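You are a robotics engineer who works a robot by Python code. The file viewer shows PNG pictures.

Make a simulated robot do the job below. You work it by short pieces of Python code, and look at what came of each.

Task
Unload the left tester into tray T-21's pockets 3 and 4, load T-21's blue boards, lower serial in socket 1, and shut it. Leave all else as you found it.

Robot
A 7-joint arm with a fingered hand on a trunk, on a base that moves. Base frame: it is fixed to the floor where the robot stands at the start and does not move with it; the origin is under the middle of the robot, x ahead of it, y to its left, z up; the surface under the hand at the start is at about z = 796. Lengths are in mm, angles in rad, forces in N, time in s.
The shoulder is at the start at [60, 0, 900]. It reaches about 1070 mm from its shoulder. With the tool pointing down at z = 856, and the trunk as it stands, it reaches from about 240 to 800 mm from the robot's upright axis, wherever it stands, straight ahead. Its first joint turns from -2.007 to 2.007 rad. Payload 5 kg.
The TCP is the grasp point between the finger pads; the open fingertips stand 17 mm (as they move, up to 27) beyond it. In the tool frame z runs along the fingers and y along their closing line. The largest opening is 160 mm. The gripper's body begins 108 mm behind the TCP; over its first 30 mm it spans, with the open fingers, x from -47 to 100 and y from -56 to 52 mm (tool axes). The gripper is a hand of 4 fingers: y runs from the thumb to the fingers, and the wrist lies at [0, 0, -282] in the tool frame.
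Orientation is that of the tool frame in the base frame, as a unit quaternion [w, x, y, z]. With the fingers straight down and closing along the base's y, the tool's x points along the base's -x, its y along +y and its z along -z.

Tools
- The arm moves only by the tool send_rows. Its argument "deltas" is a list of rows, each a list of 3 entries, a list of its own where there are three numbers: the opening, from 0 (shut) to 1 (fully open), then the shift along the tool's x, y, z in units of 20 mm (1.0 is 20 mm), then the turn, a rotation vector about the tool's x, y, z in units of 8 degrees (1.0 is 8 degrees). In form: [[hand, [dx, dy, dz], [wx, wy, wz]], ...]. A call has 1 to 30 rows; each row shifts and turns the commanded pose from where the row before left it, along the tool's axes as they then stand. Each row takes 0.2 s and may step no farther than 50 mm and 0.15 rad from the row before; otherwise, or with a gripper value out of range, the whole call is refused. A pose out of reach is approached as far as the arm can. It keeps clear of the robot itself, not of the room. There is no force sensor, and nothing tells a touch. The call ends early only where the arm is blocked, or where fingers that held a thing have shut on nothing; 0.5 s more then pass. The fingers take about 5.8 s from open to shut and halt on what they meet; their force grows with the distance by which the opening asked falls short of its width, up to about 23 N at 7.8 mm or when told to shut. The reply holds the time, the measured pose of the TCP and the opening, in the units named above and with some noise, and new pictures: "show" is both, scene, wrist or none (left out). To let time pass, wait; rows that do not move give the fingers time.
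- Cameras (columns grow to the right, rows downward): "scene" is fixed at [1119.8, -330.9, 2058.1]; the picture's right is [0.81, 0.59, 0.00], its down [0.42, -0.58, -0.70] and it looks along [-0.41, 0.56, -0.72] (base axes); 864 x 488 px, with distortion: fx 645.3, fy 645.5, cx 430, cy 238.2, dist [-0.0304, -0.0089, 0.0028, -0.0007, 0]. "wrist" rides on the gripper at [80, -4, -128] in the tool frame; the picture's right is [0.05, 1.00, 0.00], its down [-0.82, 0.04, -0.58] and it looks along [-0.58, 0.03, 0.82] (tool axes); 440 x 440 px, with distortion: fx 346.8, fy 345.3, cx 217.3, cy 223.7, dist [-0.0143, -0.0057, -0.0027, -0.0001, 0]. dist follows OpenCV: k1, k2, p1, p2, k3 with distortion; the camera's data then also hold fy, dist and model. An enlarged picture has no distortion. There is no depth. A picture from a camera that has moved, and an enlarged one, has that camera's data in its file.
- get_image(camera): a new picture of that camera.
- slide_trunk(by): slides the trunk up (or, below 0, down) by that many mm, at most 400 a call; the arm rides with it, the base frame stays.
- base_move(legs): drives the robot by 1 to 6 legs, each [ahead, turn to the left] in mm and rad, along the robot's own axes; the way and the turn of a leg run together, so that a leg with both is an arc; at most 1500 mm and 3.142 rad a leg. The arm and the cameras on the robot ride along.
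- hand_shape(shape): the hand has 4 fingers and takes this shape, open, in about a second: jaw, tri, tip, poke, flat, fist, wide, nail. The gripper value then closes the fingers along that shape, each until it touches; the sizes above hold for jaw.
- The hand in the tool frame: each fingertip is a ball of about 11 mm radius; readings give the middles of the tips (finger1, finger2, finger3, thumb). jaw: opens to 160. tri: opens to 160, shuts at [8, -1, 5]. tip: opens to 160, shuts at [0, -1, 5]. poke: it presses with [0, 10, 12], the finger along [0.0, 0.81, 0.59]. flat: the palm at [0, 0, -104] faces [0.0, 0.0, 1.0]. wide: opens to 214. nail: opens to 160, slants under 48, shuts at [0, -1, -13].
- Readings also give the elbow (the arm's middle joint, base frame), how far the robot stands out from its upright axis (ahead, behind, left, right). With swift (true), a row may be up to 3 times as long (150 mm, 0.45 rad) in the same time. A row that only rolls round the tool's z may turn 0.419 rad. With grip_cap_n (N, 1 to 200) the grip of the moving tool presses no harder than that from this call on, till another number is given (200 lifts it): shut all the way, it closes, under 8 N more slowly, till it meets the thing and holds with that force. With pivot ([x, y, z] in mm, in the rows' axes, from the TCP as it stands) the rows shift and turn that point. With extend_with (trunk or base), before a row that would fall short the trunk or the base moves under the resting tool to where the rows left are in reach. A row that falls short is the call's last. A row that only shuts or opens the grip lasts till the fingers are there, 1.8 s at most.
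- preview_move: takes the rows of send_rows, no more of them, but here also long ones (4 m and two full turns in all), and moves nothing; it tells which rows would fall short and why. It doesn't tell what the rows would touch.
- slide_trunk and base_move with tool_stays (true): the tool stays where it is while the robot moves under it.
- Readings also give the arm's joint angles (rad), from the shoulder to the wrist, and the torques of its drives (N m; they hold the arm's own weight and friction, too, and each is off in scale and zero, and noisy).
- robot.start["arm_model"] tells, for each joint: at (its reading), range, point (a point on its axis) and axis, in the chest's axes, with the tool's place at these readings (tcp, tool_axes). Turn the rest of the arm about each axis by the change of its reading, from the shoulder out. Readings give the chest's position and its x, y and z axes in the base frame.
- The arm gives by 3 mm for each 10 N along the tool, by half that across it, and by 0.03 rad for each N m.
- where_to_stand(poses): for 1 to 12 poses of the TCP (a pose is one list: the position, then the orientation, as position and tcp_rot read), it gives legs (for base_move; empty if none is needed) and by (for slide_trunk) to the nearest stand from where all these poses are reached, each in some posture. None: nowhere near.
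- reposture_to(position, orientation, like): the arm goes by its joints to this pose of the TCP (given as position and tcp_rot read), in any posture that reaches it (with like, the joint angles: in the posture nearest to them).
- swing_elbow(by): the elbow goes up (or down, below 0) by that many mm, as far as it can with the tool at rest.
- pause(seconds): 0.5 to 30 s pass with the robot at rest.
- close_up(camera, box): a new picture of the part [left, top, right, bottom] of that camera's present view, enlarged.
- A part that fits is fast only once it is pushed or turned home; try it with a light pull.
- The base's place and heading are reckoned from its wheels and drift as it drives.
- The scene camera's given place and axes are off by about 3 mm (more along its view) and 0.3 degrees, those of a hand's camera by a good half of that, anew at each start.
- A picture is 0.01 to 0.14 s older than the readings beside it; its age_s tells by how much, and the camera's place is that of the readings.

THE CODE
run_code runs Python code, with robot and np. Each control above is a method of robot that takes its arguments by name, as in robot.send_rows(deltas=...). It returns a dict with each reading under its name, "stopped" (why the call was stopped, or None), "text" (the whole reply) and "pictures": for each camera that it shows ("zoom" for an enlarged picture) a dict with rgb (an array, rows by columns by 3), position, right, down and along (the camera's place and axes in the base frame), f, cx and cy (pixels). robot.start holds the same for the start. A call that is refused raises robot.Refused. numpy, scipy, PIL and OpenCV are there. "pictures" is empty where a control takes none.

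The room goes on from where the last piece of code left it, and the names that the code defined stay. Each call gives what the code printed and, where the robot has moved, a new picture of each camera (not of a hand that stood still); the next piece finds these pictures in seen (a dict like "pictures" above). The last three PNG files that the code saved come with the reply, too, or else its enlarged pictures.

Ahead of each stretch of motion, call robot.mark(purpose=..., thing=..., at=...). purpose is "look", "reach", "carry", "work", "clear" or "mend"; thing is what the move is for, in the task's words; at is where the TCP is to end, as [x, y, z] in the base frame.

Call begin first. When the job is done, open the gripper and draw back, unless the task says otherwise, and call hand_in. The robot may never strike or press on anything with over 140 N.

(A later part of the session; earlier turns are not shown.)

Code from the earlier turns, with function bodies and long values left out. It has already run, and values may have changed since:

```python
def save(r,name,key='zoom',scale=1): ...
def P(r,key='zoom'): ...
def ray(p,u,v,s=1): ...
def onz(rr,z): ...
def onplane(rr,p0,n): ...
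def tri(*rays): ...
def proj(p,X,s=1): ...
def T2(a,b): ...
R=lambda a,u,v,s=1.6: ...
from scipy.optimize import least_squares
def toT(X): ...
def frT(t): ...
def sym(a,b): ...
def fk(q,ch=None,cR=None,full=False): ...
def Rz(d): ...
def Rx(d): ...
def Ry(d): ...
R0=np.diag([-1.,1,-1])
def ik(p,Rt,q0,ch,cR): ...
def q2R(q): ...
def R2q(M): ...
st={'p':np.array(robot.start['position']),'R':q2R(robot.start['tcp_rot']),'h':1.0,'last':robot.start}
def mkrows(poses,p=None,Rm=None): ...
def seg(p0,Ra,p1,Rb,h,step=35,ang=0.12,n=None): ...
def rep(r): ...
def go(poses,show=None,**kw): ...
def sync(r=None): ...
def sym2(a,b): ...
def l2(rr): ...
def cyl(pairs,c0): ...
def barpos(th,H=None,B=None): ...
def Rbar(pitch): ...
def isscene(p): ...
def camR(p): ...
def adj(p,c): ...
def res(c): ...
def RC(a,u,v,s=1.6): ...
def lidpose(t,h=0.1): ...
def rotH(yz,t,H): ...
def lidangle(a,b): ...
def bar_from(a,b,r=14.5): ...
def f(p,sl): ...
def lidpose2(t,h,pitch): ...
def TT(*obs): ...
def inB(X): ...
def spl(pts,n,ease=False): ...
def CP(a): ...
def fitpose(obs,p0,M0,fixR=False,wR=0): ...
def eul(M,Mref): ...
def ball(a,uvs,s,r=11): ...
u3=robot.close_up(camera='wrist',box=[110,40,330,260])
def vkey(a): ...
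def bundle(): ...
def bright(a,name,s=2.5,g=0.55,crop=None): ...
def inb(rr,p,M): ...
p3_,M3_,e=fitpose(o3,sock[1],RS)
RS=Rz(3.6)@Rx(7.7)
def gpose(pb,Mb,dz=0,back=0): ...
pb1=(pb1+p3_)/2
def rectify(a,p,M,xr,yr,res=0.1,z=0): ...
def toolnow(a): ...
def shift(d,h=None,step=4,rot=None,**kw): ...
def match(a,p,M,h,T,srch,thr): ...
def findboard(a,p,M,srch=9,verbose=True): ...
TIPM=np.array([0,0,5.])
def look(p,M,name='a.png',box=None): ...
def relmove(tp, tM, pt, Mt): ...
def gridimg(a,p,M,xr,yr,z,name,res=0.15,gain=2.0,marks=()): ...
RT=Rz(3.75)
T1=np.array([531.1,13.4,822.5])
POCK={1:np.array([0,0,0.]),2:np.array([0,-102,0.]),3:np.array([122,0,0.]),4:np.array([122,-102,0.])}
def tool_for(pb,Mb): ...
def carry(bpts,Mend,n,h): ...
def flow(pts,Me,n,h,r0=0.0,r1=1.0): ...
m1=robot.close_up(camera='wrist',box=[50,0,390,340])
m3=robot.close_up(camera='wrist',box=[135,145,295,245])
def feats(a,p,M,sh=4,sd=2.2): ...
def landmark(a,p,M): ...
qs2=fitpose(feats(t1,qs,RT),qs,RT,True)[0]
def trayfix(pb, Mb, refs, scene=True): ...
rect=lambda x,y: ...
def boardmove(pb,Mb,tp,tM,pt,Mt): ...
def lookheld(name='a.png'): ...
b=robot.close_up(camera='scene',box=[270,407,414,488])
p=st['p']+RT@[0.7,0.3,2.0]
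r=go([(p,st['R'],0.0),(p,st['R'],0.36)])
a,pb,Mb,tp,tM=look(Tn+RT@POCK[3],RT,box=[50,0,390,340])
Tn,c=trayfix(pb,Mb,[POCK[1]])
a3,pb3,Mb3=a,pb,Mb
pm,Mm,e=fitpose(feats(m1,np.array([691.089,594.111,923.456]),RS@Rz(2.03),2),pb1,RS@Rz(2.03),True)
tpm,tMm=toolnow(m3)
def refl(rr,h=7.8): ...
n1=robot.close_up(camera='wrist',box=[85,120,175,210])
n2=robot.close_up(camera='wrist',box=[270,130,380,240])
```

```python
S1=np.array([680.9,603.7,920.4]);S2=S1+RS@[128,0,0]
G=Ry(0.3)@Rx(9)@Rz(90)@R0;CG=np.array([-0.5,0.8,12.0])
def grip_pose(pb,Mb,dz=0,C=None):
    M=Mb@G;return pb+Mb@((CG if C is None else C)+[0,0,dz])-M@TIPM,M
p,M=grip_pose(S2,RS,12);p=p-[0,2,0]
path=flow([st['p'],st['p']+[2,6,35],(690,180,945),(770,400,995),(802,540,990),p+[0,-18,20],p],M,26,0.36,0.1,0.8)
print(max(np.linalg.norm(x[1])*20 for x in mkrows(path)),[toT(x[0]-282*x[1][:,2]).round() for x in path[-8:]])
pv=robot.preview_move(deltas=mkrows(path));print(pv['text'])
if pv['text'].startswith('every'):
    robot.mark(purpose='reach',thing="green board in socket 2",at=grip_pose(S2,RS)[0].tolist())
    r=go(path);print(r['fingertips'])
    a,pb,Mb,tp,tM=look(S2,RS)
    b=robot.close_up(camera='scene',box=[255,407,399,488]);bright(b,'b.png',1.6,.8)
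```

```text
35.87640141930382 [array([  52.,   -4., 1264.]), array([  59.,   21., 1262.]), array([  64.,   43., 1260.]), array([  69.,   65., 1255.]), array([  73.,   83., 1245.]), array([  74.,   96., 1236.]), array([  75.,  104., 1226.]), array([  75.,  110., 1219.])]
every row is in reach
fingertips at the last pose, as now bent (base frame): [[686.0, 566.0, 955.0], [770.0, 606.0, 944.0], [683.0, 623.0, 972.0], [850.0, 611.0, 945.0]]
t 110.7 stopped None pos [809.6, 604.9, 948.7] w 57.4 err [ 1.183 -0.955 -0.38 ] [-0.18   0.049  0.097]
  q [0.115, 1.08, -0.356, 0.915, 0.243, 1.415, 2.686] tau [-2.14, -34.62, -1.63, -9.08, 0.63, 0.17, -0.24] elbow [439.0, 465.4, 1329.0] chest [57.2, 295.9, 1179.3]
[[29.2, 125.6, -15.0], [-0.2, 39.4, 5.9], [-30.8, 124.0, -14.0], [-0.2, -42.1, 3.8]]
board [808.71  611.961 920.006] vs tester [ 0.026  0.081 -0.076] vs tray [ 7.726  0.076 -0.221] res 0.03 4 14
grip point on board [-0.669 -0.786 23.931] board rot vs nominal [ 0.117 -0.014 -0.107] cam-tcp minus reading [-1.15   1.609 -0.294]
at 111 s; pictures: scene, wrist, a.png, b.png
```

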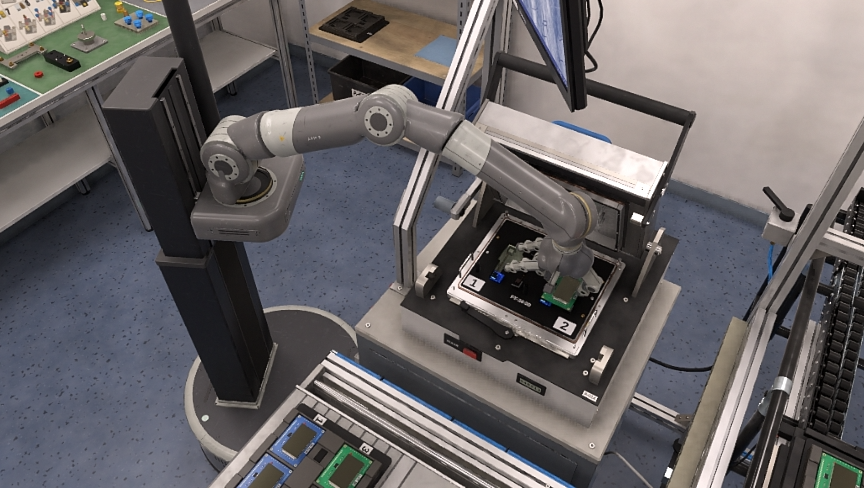

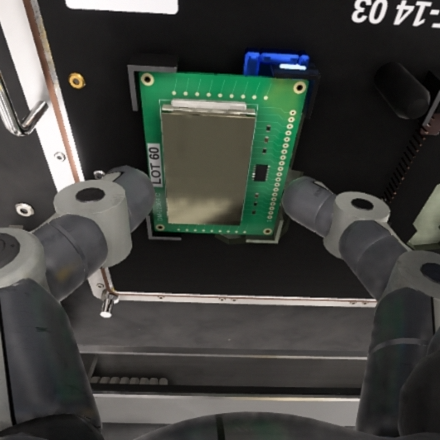

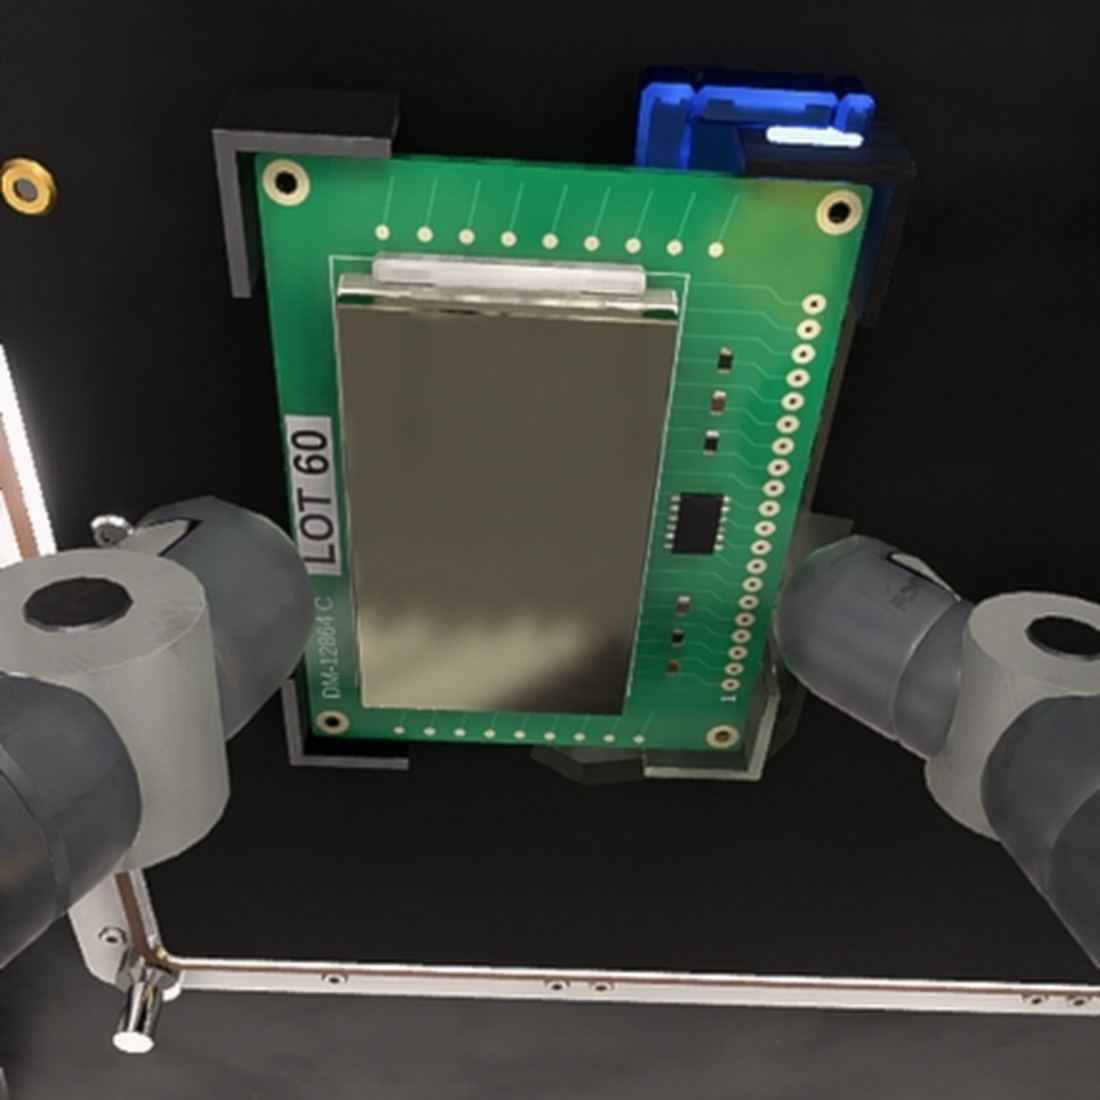

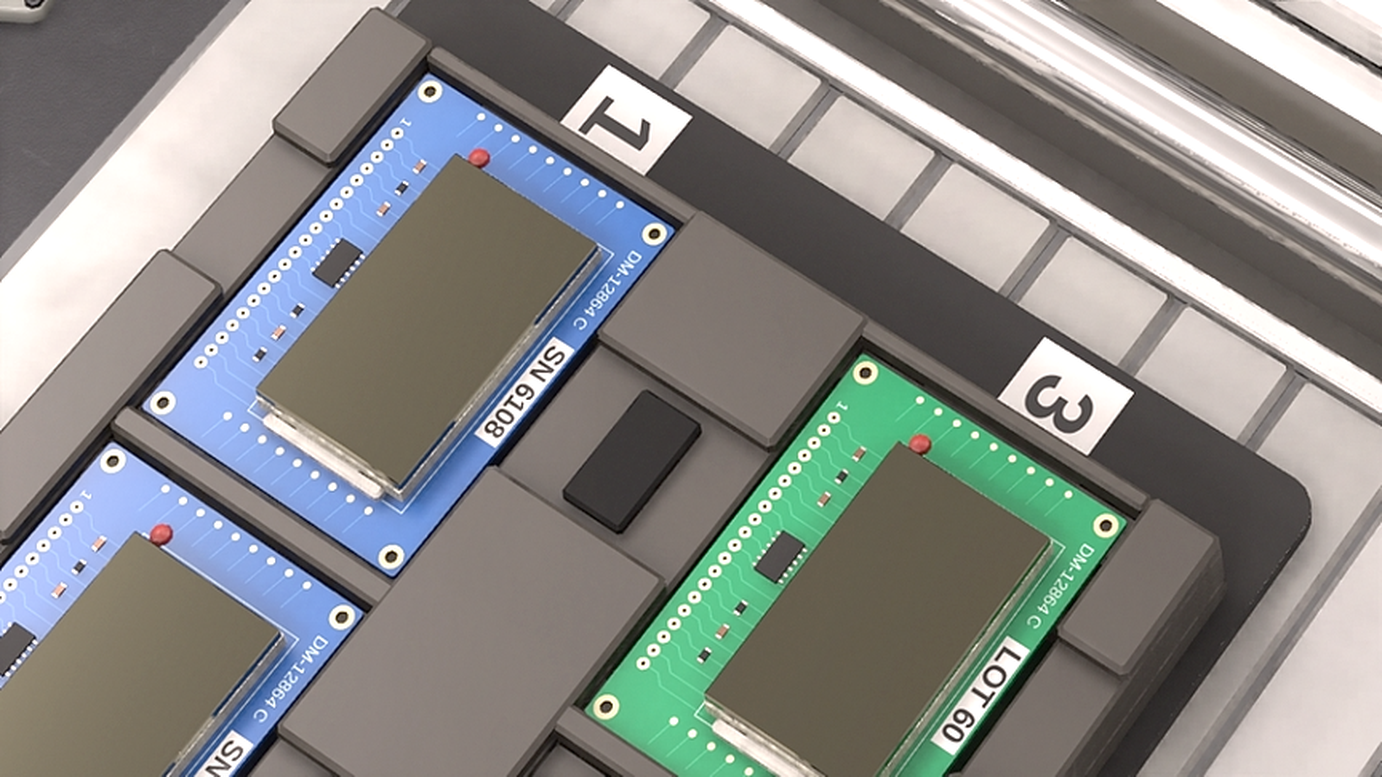

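```python
REF={1:(u3,)+findboard(u3,p3_,M3_,verbose=False),2:(a,pb,Mb)}
REF2full=robot.close_up(camera='wrist',box=[0,0,440,440])
p,M=relmove(tp,tM,*grip_pose(pb,Mb,-0.2))
r=go(flow([st['p'],p],M,4,0.36));print(r['fingertips'])
a,pb,Mb,tp,tM=look(pb,Mb,name=None)
C=Mb.T@(tp+tM@TIPM-pb)
if abs(C[2]-11.9)<0.7 and abs(C[0]+.5)<1.6:
    r=go([(st['p'],st['R'],0.0)],grip_cap_n=5);print(r['fingertips'])
    a,pb,Mb,tp,tM=look(pb,Mb)
```

```text
t 111.7 stopped None pos [808.3, 609.5, 937.0] w 57.4 err [-0.067  0.449 -0.269] [-0.296  0.042  0.206]
  q [0.112, 1.096, -0.353, 0.916, 0.255, 1.396, 2.693] tau [-2.16, -34.6, -1.7, -8.54, 0.61, 0.13, -0.25] elbow [441.3, 471.1, 1323.2] chest [57.4, 296.0, 1179.3]
[[29.2, 125.6, -15.0], [-0.2, 39.4, 5.9], [-30.8, 124.0, -14.0], [-0.2, -42.1, 3.8]]
board [809.884 611.62  920.397] vs tester [-0.086  0.05  -0.057] vs tray [ 7.614  0.044 -0.203] res 0.02 4 14
grip point on board [-1.246  1.85  11.389] board rot vs nominal [ 0.096 -0.054 -0.081] cam-tcp minus reading [ 0.456  0.951 -0.275]
t 113.0 stopped None pos [808.0, 609.7, 938.9] w 47.1 err [-0.367  0.649  1.631] [-0.296  0.042  0.206]
  q [0.112, 1.096, -0.353, 0.915, 0.255, 1.398, 2.693] tau [-2.31, -32.87, -1.38, -8.51, 0.45, 0.15, -0.19] elbow [442.8, 466.8, 1323.3] chest [57.2, 296.0, 1179.3]
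[[30.4, 113.0, -5.8], [-0.1, 34.5, 7.2], [-29.5, 112.3, -5.0], [-0.3, -37.1, 3.7]]
board [809.089 611.697 920.547] vs tester [ 0.018  0.054 -0.18 ] vs tray [ 7.718  0.056 -0.326] res 0.03 4 14
grip point on board [-1.333  1.831 12.291] board rot vs nominal [ 0.08  -0.077 -0.202] cam-tcp minus reading [-0.107  0.655 -1.135]
at 113 s; pictures: scene, wrist, a.png
```

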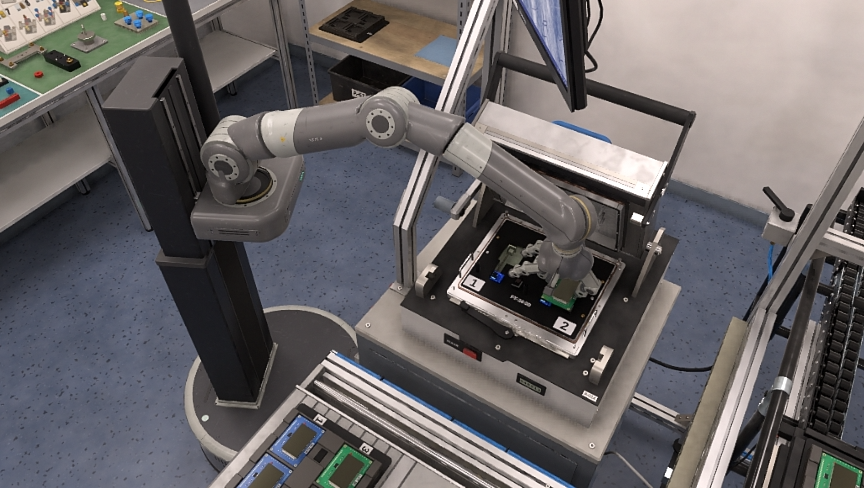

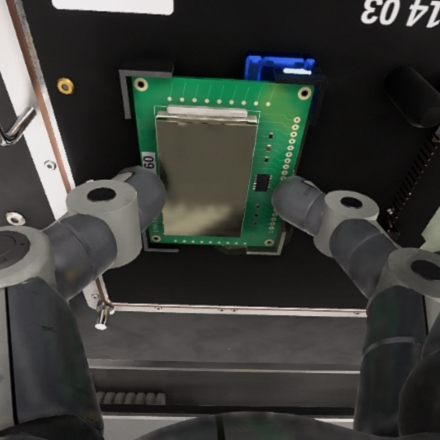

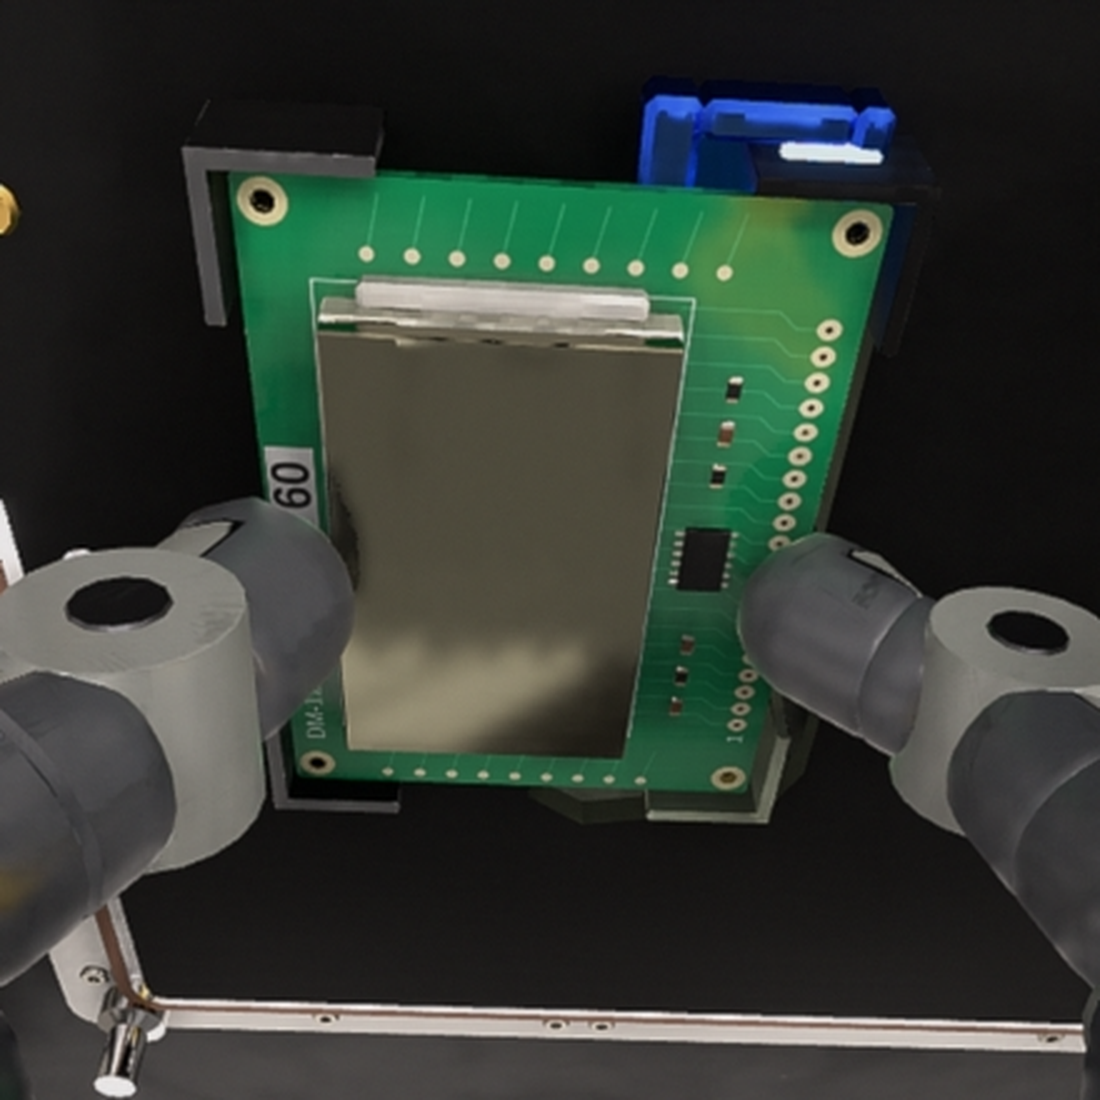

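```python
tgt=T1+RT@POCK[4]
robot.mark(purpose='carry',thing="green board from socket 2 to pocket 4",at=(tgt+[0,-2,22]).tolist())
r=shift(RS@[0,0,13],h=0.0,step=5);print(r['fingertips'])
a,pb,Mb,tp,tM=look(pb+RS@[0,0,10],Mb)
```

```text
t 114.0 stopped None pos [808.8, 607.8, 949.8] w 47.0 err [ 0.324  0.487 -0.352] [-0.296  0.042  0.206]
  q [0.112, 1.079, -0.358, 0.915, 0.244, 1.417, 2.688] tau [-1.71, -34.52, -1.73, -9.54, 0.48, 0.29, -0.32] elbow [440.6, 464.0, 1329.0] chest [57.3, 296.1, 1179.3]
[[29.9, 100.2, 2.7], [-0.1, 34.5, 7.2], [-29.9, 101.2, 1.6], [-0.3, -37.1, 3.7]]
board [810.041 609.797 931.084] vs tester [ 0.553 -0.096 -0.143] vs tray [ 8.253 -0.097 -0.299] res 0.04 4 14
grip point on board [-1.252  1.967 12.401] board rot vs nominal [ 0.73  -0.133 -0.17 ] cam-tcp minus reading [ 0.084  0.669 -1.369]
at 114 s; pictures: scene, wrist, a.png
```

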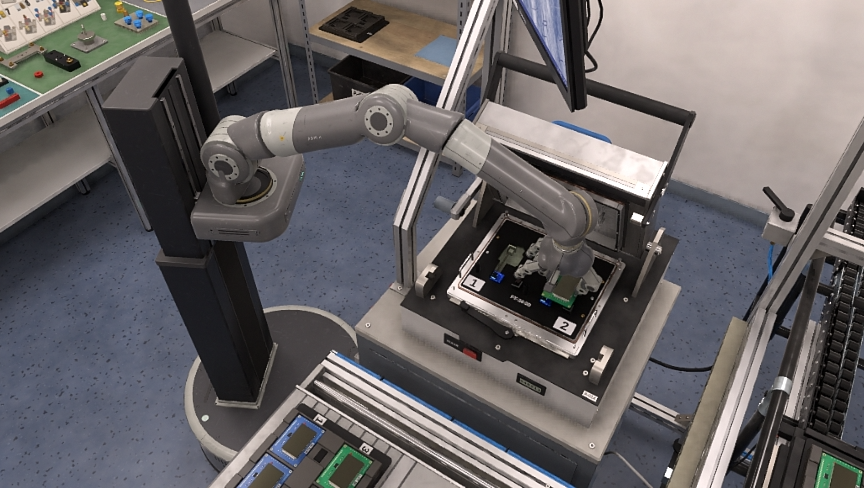

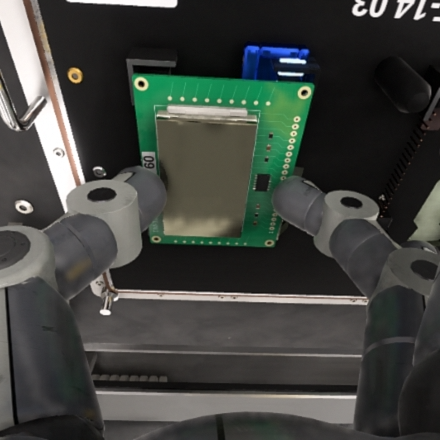

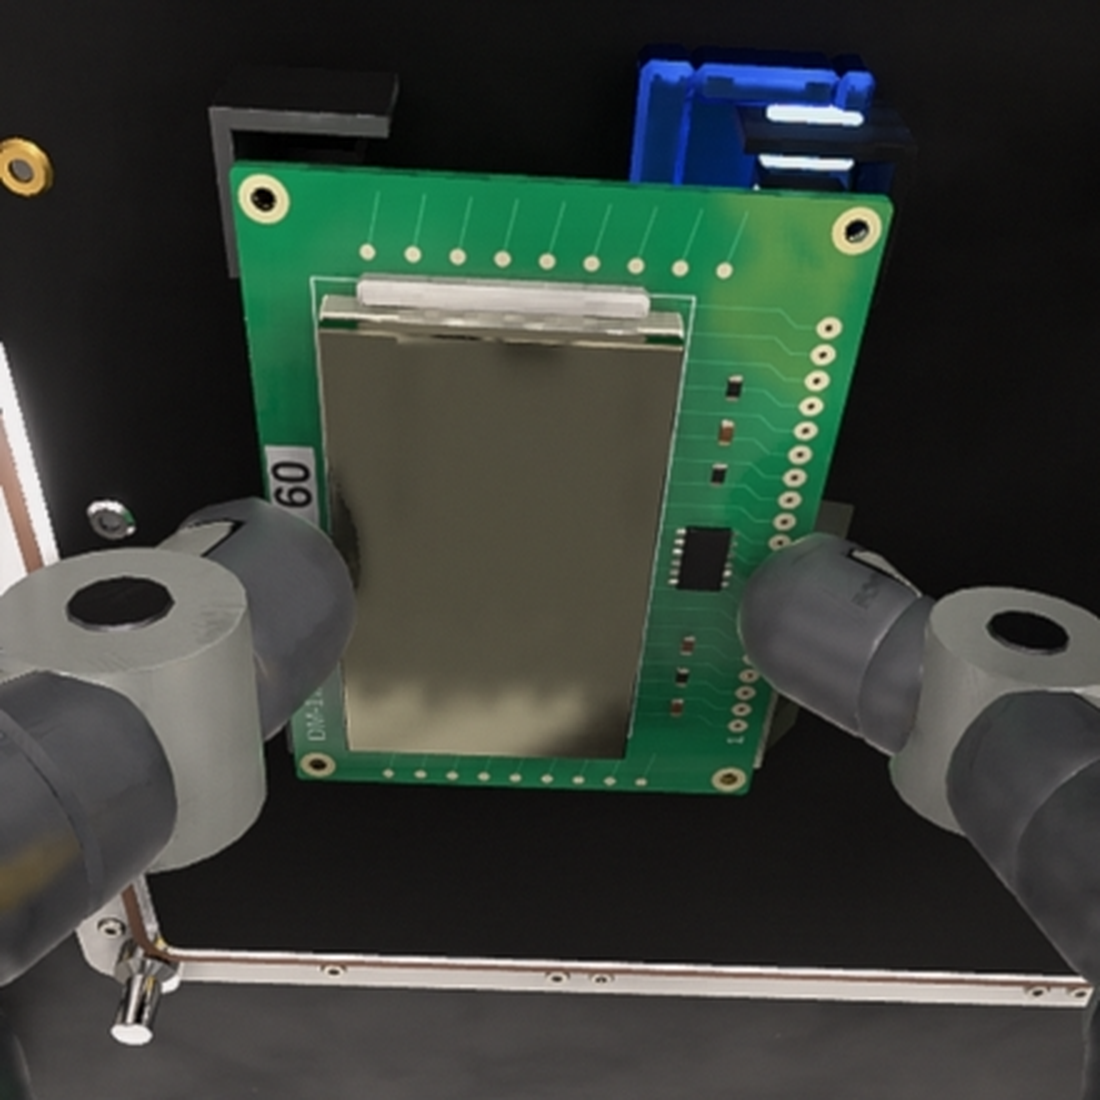

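```python
held=(tM.T@(pb-tp),tM.T@Mb);C0=Mb.T@(tp+tM@TIPM-pb)
b=robot.close_up(camera='scene',box=[255,407,399,488])
def flatfit(a,p):
    o=landmark(a,p,RT)
    s=least_squares(lambda x:np.concatenate([np.cross(np.r_[x[:2],p[2]]+Rz(x[2])@RT@h-oo,d) for h,(oo,d) in o]),[p[0],p[1],0]);return np.r_[s.x[:2],p[2]],s.x[2],len(o)
for k in (1,2,3):
    x,yw,n=flatfit(b,qs2+RT@POCK[k]);print(k,RT.T@(x-qs2),yw,n)
G3=RT.T@(x-qs2)
path=carry([(811,590,958),(806,505,968)],RT@Rx(6),9,0.0)
r=go(path)
a,pb,Mb,tp,tM=lookheld(None)
if np.linalg.norm(Mb.T@(tp+tM@TIPM-pb)-C0)<0.3 and not r['stopped']:
    path=carry([(778,380,958),(715,150,905),(668,-40,868),tgt+[0,-0.5,17]],RT@Ry(1.2),27,0.0)
    print(max(np.linalg.norm(x[1])*20 for x in mkrows(path)))
    pv=robot.preview_move(deltas=mkrows(path));print(pv['text'])
    if pv['text'].startswith('every'):
        r=go(path);print(r['fingertips'])
        a,pb,Mb,tp,tM=lookheld()
        Tn,c=trayfix(pb,Mb,[POCK[2]]);print('board in pocket',RT.T@(pb-Tn)-POCK[4])
        gridimg(a,Tn+RT@POCK[4],RT,(-60,60),(-65,20),3,'c.png',res=0.1,gain=2,marks=[rect(36.6,48)])
```

```text
1 [0.129 0.01  0.   ] -0.14632035957907275 14
2 [  -0.125 -101.979    0.   ] -0.12134595522676432 7
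3 [121.905  -1.053   0.   ] -0.14556753206671325 11
t 116.3 stopped None pos [805.7, 504.4, 985.4] w 47.0 err [0.872 0.051 0.015] [ 0.059 -0.111  0.163]
  q [0.197, 0.965, -0.393, 1.042, 0.19, 1.459, 2.541] tau [-2.58, -32.36, -2.77, -9.16, 0.36, 0.32, -0.13] elbow [432.0, 430.4, 1368.4] chest [57.3, 296.2, 1179.3]
board [807.852 506.356 968.223] vs tester [-1.706 -0.195  0.179] vs tray [ 5.994 -0.215  0.016] res 0.04 4 14
grip point on board [-1.261  1.991 12.339] board rot vs nominal [ 0.724 -0.136 -0.16 ] cam-tcp minus reading [0.904 1.333 0.143]
31.758465011222214
every row is in reach
fingertips at the last pose, as now bent (base frame): [[562.0, -115.0, 852.0], [625.0, -80.0, 850.0], [557.0, -56.0, 861.0], [696.0, -76.0, 851.0]]
t 122.2 stopped None pos [662.7, -81.3, 853.5] w 47.0 err [ 4.298 -1.274 -3.371] [ 0.227 -0.11  -0.15 ]
  q [1.014, 1.168, -0.429, 1.009, 0.126, 1.401, 1.761] tau [-2.52, -34.67, -3.13, -7.79, 0.1, 0.1, -0.23] elbow [432.6, 147.0, 1300.0] chest [57.5, 295.9, 1179.3]
[[29.9, 100.2, 2.7], [-0.1, 34.5, 7.2], [-29.9, 101.2, 1.6], [-0.3, -37.1, 3.7]]
board [663.045 -81.86  836.302] vs tester [-7.523  1.255 -0.055] vs tray [ 0.178  1.255 -0.121] res 0.03 4 14
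grip point on board [-1.273  2.019 12.324] board rot vs nominal [ 0.813 -0.123 -0.146] cam-tcp minus reading [-0.589  0.637  0.101]
tray fix [-1.234 -0.307  0.253] 5 0 res 1.2
board in pocket [ 4.866 -1.079 13.549]
at 122 s; pictures: scene, wrist, a.png, c.png
```

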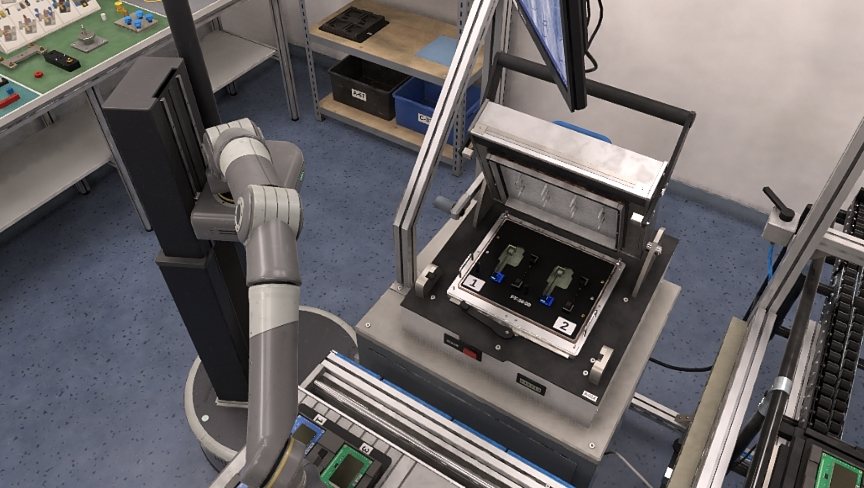

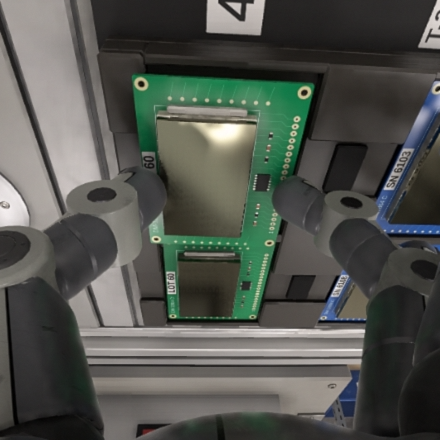

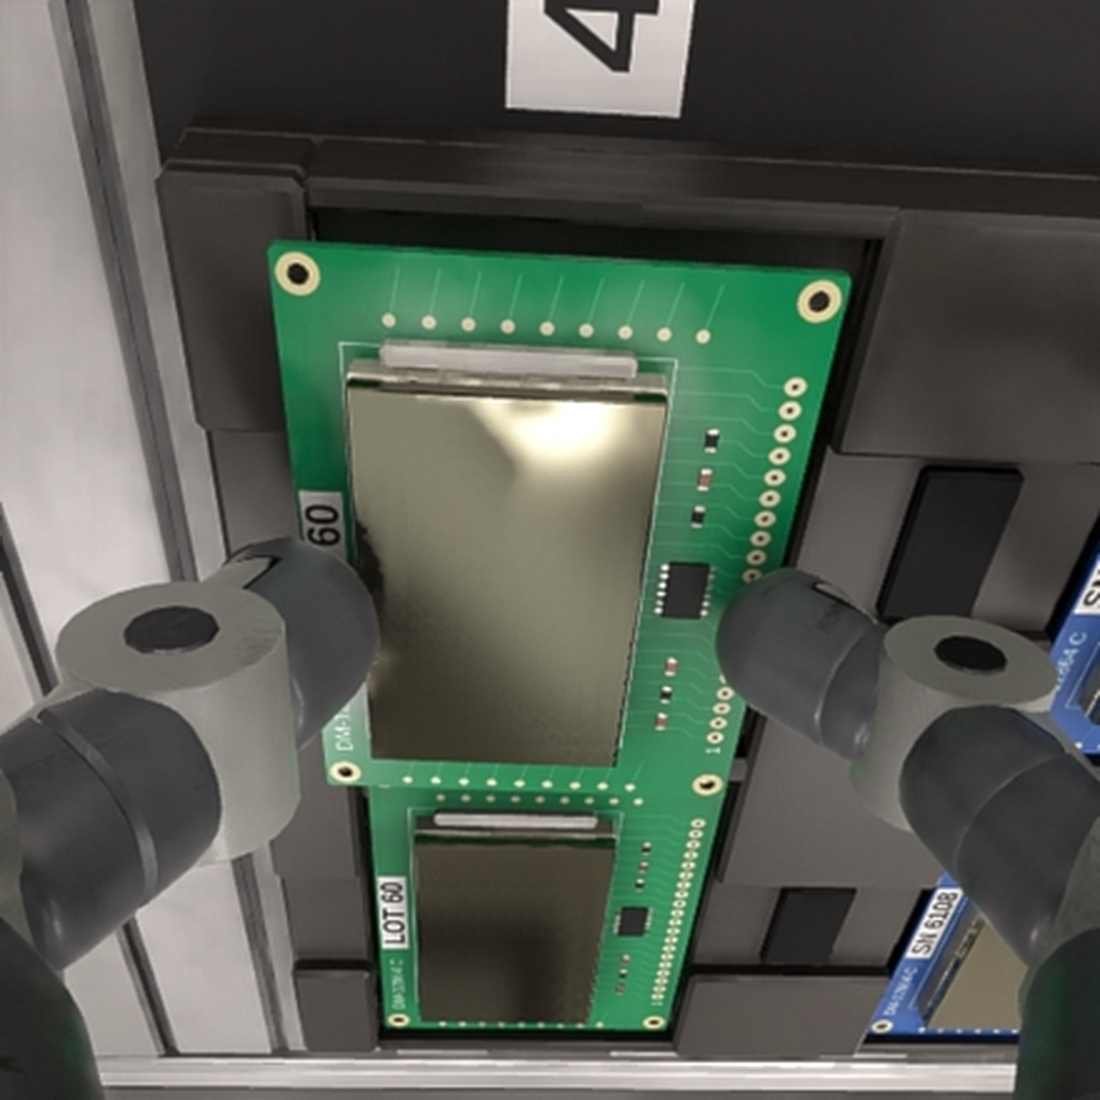

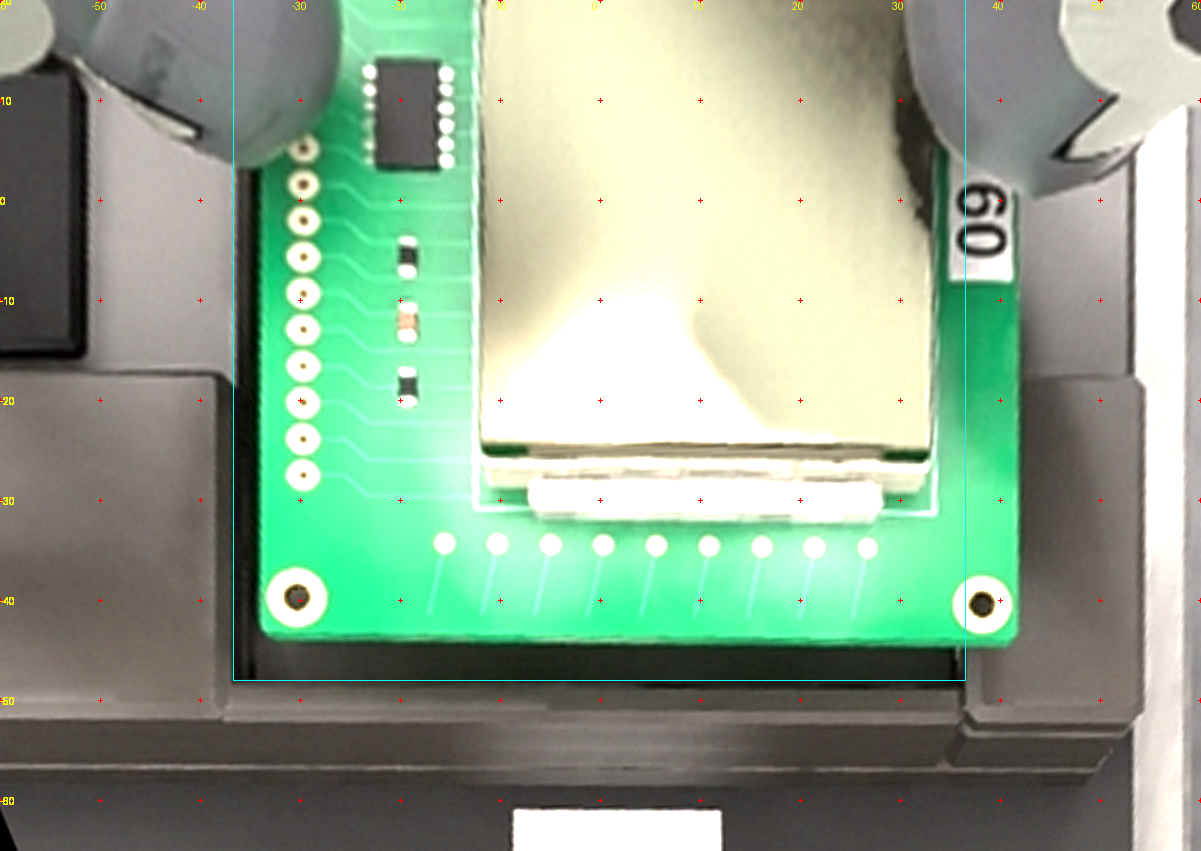

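```python
RTp=RT@Rz(-0.13)
p,M=boardmove(pb,Mb,tp,tM,Tn+RT@(POCK[4]+[1.2,-0.2,7.2]),RTp@Ry(1.2))
r=go(flow([st['p'],p],M,4,0.0));print(r['fingertips'])
a,pb,Mb,tp,tM=lookheld()
Tn,c=trayfix(pb,Mb,[POCK[2]]);print('board in pocket',RT.T@(pb-Tn)-POCK[4])
```

```text
t 123.2 stopped None pos [656.5, -79.5, 847.6] w 47.0 err [ 1.833 -0.164 -2.917] [ 0.312  0.027 -0.058]
  q [1.012, 1.162, -0.428, 1.037, 0.138, 1.375, 1.759] tau [-2.24, -34.23, -3.21, -7.47, 0.1, 0.07, -0.27] elbow [431.0, 147.0, 1300.7] chest [57.4, 295.7, 1179.3]
[[29.9, 100.2, 2.7], [-0.1, 34.5, 7.2], [-29.9, 101.2, 1.6], [-0.3, -37.1, 3.7]]
board [658.149 -79.855 831.5  ] vs tester [-7.441  1.068 -0.086] vs tray [ 0.26   1.071 -0.164] res 0.03 4 14
grip point on board [-1.265  2.017 12.335] board rot vs nominal [ 0.821 -0.156 -0.149] cam-tcp minus reading [0.673 0.813 1.209]
tray fix [-0.998  0.208  1.421] 5 0 res 2.6
board in pocket [-0.125  0.727  7.579]
at 123 s; pictures: scene, wrist, a.png
```

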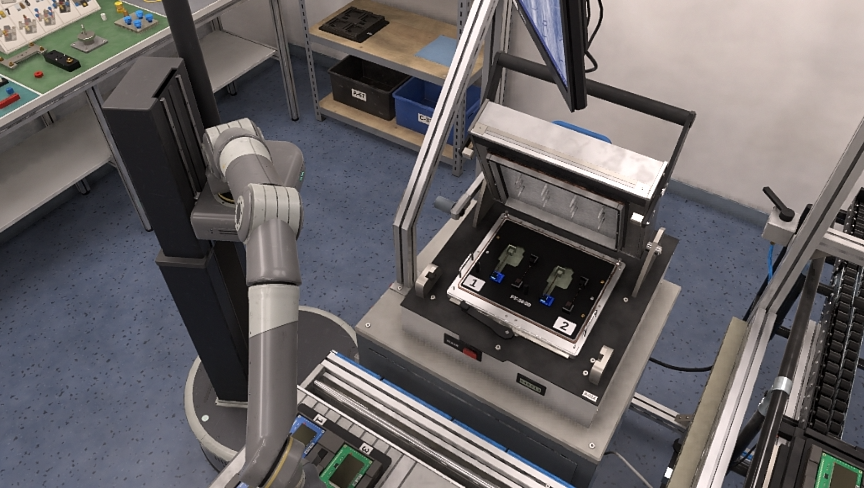

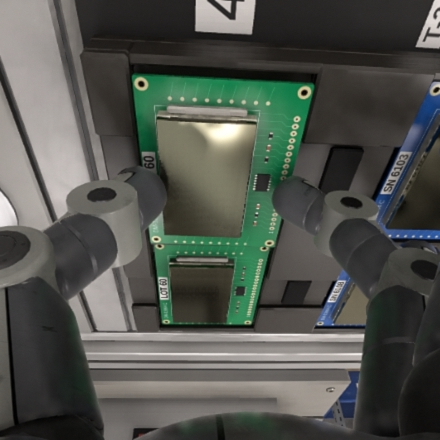

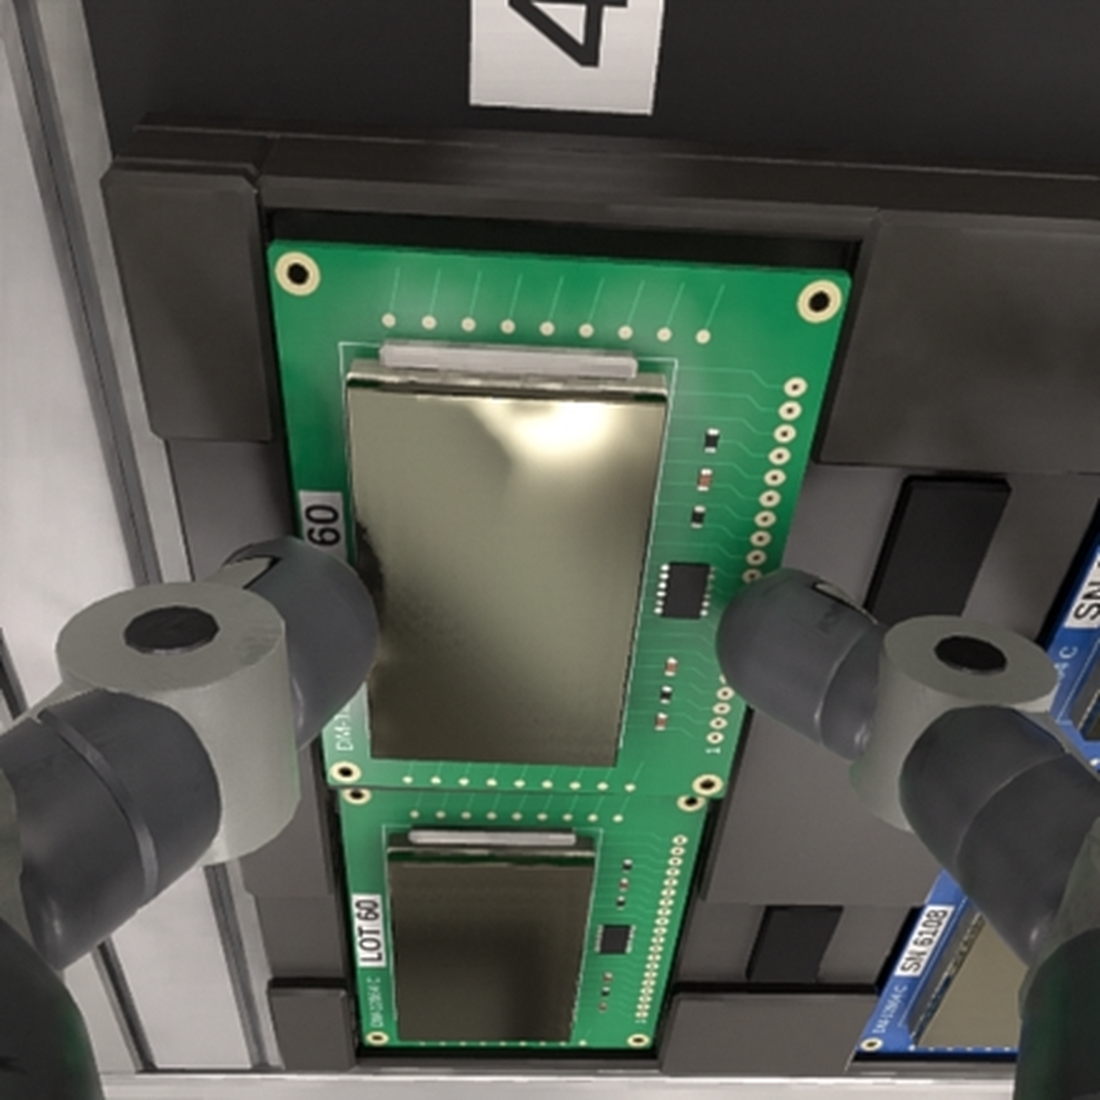

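```python
def vs3(a,pb):
    q,N=findboard(a,T1+RT@G3,RT,4,False);q=fitpose(feats(a,q,N,2),q,RTp,True)[0];return RT.T@(pb-q)+G3-POCK[4]
print(vs3(a,pb))
r=shift(RT@[0,-0.8,-2.6],step=1.3);print(r['fingertips'])
a,pb,Mb,tp,tM=lookheld(None)
Tn,c=trayfix(pb,Mb,[POCK[2]],False);d=RT.T@(pb-Tn)-POCK[4];print('board in pocket',d,vs3(a,pb))
save(a,'a.png',scale=2.5)
```

```text
[0.051 1.69  6.845]
t 124.0 stopped None pos [656.2, -80.2, 845.6] w 47.0 err [ 1.481 -0.066 -2.317] [ 0.233  0.112 -0.129]
  q [1.012, 1.168, -0.428, 1.033, 0.14, 1.375, 1.761] tau [-1.9, -33.87, -3.34, -8.29, 0.04, 0.2, -0.23] elbow [430.7, 145.8, 1297.0] chest [57.6, 295.6, 1179.3]
[[29.9, 100.2, 2.7], [-0.1, 34.5, 7.2], [-29.9, 101.2, 1.6], [-0.3, -37.1, 3.7]]
board [658.439 -81.178 828.939] vs tester [-7.481  1.17  -0.03 ] vs tray [ 0.22   1.169 -0.102] res 0.03 4 14
grip point on board [-1.268  2.017 12.335] board rot vs nominal [ 0.823 -0.15  -0.149] cam-tcp minus reading [1.288 0.204 0.649]
tray fix [-1.307 -0.911  0.597] 4 0 res 0.3
board in pocket [0.388 0.507 5.842] [0.425 1.323 5.201]
at 124 s; pictures: scene, wrist, a.png
```

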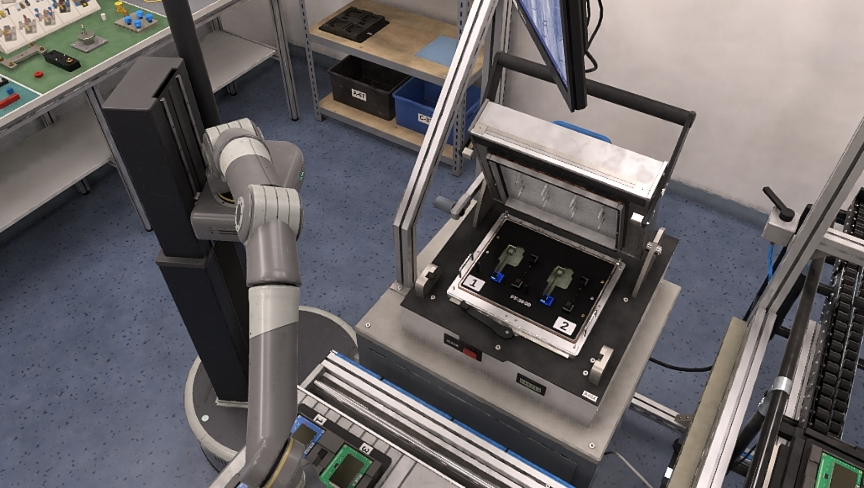

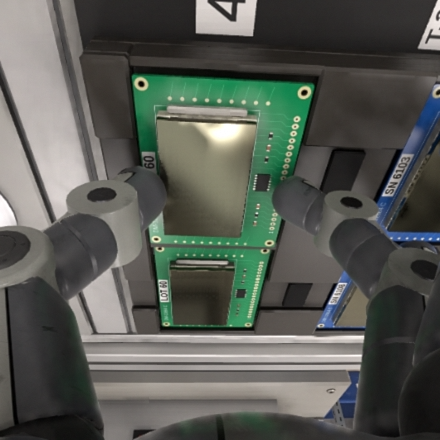

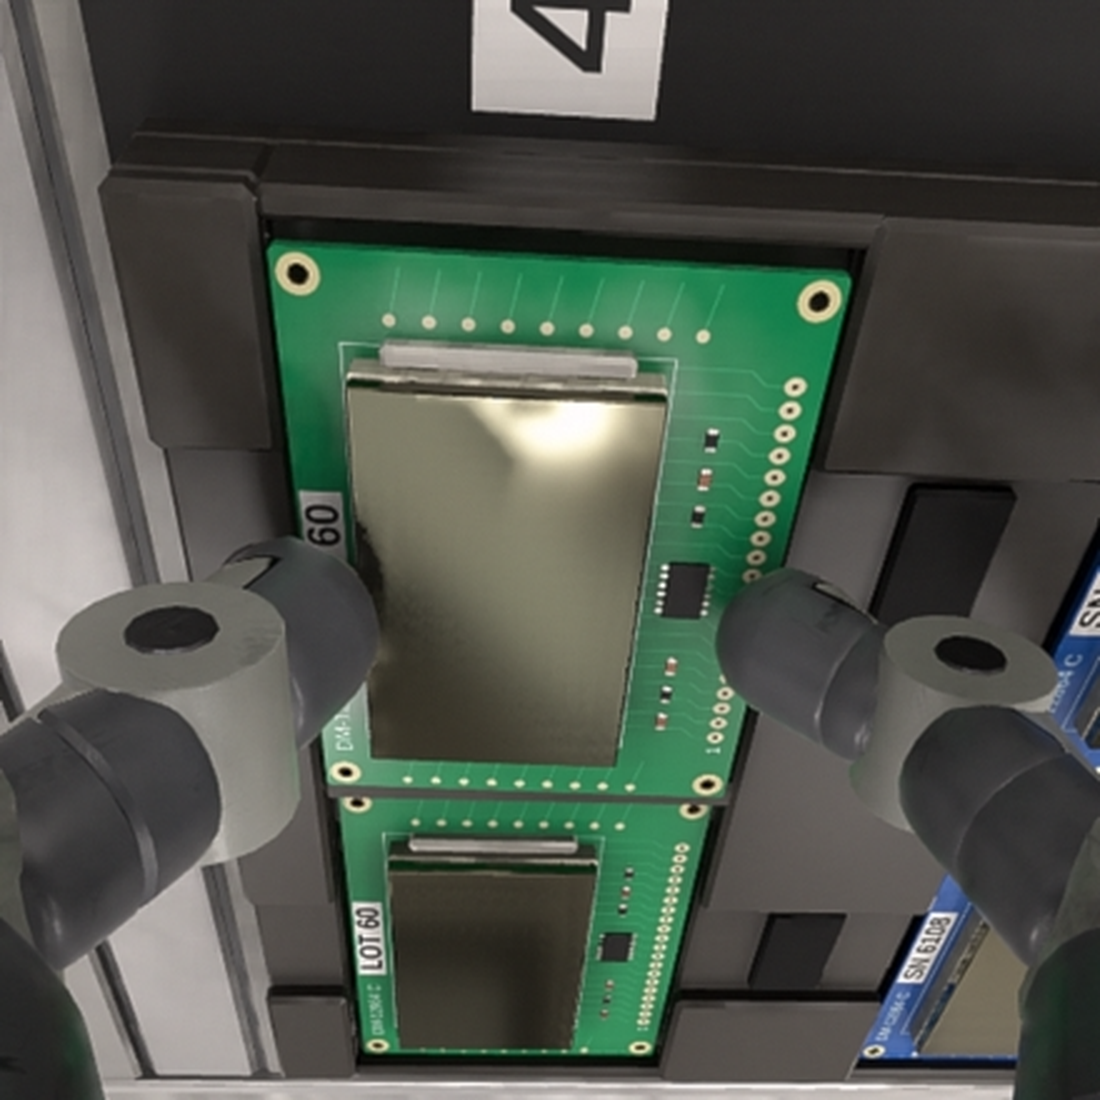

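```python
r=shift(RT@[-0.5,-0.9,-1.6],step=1.0);print(r['fingertips'])
a,pb,Mb,tp,tM=lookheld(None)
Tn,c=trayfix(pb,Mb,[POCK[2]],False);d=RT.T@(pb-Tn)-POCK[4];print('board in pocket',d,vs3(a,pb))
if abs(d[0])<0.8 and -1.1<d[1]<0.5:
    robot.mark(purpose='clear',thing="green board in pocket 4",at=st['p'].tolist())
    r=go([(st['p'],st['R'],0.36)]);print(r['fingertips'])
    a,pb,Mb,tp,tM=look(Tn+RT@POCK[4],RT,box=[50,0,390,340])
    Tn,c=trayfix(pb,Mb,[POCK[2]],False);print('board in pocket',RT.T@(pb-Tn)-POCK[4],vs3(a,pb))
```

```text
t 124.7 stopped None pos [655.5, -80.2, 845.7] w 47.0 err [ 1.221  0.865 -0.617] [ 0.231 -0.045 -0.224]
  q [1.012, 1.166, -0.428, 1.038, 0.143, 1.368, 1.759] tau [-1.87, -33.04, -3.04, -6.94, -0.05, 0.09, -0.23] elbow [431.6, 146.7, 1296.6] chest [57.4, 295.9, 1179.3]
[[29.9, 100.2, 2.7], [-0.1, 34.5, 7.2], [-29.9, 101.2, 1.6], [-0.3, -37.1, 3.7]]
board [657.227 -79.73  828.472] vs tester [-7.517  1.069 -0.059] vs tray [ 0.184  1.069 -0.137] res 0.03 4 14
grip point on board [-1.271  2.015 12.335] board rot vs nominal [ 0.819 -0.151 -0.152] cam-tcp minus reading [0.742 1.658 0.08 ]
tray fix [-1.792  0.39   0.694] 4 0 res 0.6
board in pocket [-0.243  0.73   5.278] [-0.394  1.543  4.565]
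at 125 s; pictures: scene, wrist, 200_zoom.png, 201_zoom.png
```

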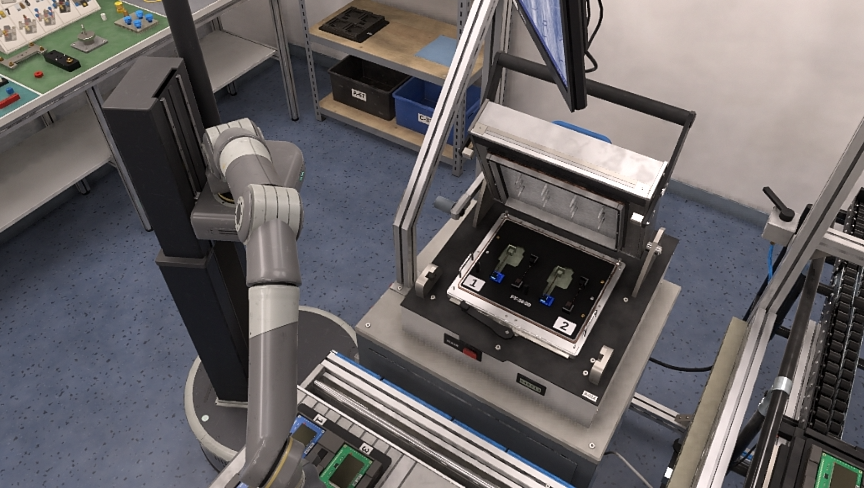

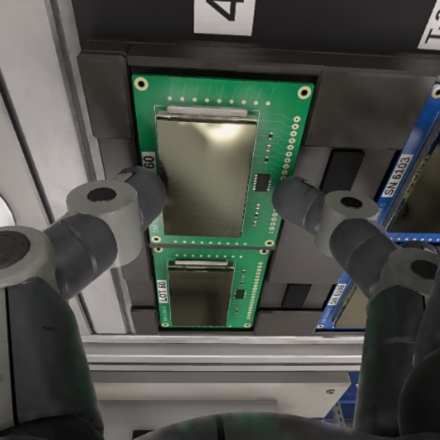

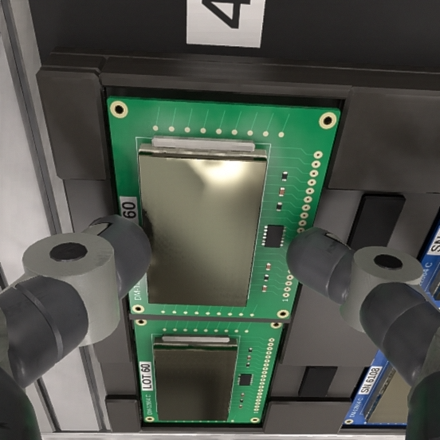

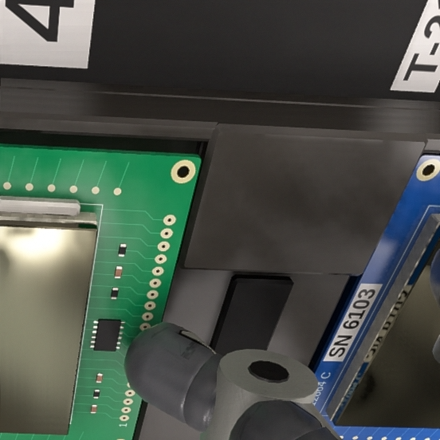

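```python
r=shift(RT@[0.2,-1.2,0.0],step=1.5)
a,pb,Mb,tp,tM=lookheld(None)
Tn,c=trayfix(pb,Mb,[POCK[2]],False);d=RT.T@(pb-Tn)-POCK[4];print('board in pocket',d,vs3(a,pb))
if abs(d[0])<0.9 and -1.2<d[1]<0.5:
    robot.mark(purpose='clear',thing="green board in pocket 4",at=st['p'].tolist())
    r=go([(st['p'],st['R'],0.36)]);print(r['fingertips'])
    a,pb,Mb,tp,tM=look(Tn+RT@POCK[4],RT,box=[50,0,390,340])
    Tn,c=trayfix(pb,Mb,[POCK[2]],False);print('board in pocket',RT.T@(pb-Tn)-POCK[4],vs3(a,pb))
```

```text
t 125.0 stopped None pos [655.1, -80.7, 845.3] w 47.0 err [ 0.543  1.549 -1.017] [ 0.231 -0.045 -0.224]
  q [1.016, 1.168, -0.428, 1.035, 0.141, 1.372, 1.758] tau [-1.93, -32.96, -3.48, -7.59, -0.14, 0.12, -0.22] elbow [429.4, 147.3, 1300.3] chest [57.4, 295.7, 1179.3]
board [657.512 -81.765 828.48 ] vs tester [-7.584  1.066 -0.059] vs tray [ 0.118  1.067 -0.137] res 0.03 4 14
grip point on board [-1.261  2.015 12.332] board rot vs nominal [ 0.81  -0.16  -0.153] cam-tcp minus reading [1.436 0.143 0.484]
tray fix [-1.502 -0.276  0.949] 1 0 res 0.0
board in pocket [-0.381 -0.653  5.031] [-0.594 -0.301  5.02 ]
t 126.3 stopped None pos [654.9, -81.1, 845.2] w 59.0 err [ 0.343  1.149 -1.117] [ 0.231 -0.045 -0.224]
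  q [1.016, 1.168, -0.428, 1.033, 0.14, 1.374, 1.758] tau [-2.24, -33.03, -3.35, -7.6, 0.02, 0.16, -0.2] elbow [429.4, 147.3, 1300.3] chest [57.4, 295.8, 1179.3]
[[29.9, 100.2, 2.7], [-0.2, 39.8, 7.6], [-29.9, 101.2, 1.6], [-0.6, -43.4, 4.1]]
board [656.987 -81.484 822.632] vs tester [-7.471  0.053 -0.061] vs tray [ 0.229  0.056 -0.207] res 0.03 4 14
grip point on board [-0.723  1.421 18.176] board rot vs nominal [ 0.94  -1.227 -0.193] cam-tcp minus reading [1.483 0.208 0.56 ]
tray fix [-1.46  -0.144  0.971] 1 0 res 0.0
board in pocket [-0.928 -0.47  -0.839] [-1.118 -0.355 -0.573]
at 126 s; pictures: scene, wrist, a.png
```

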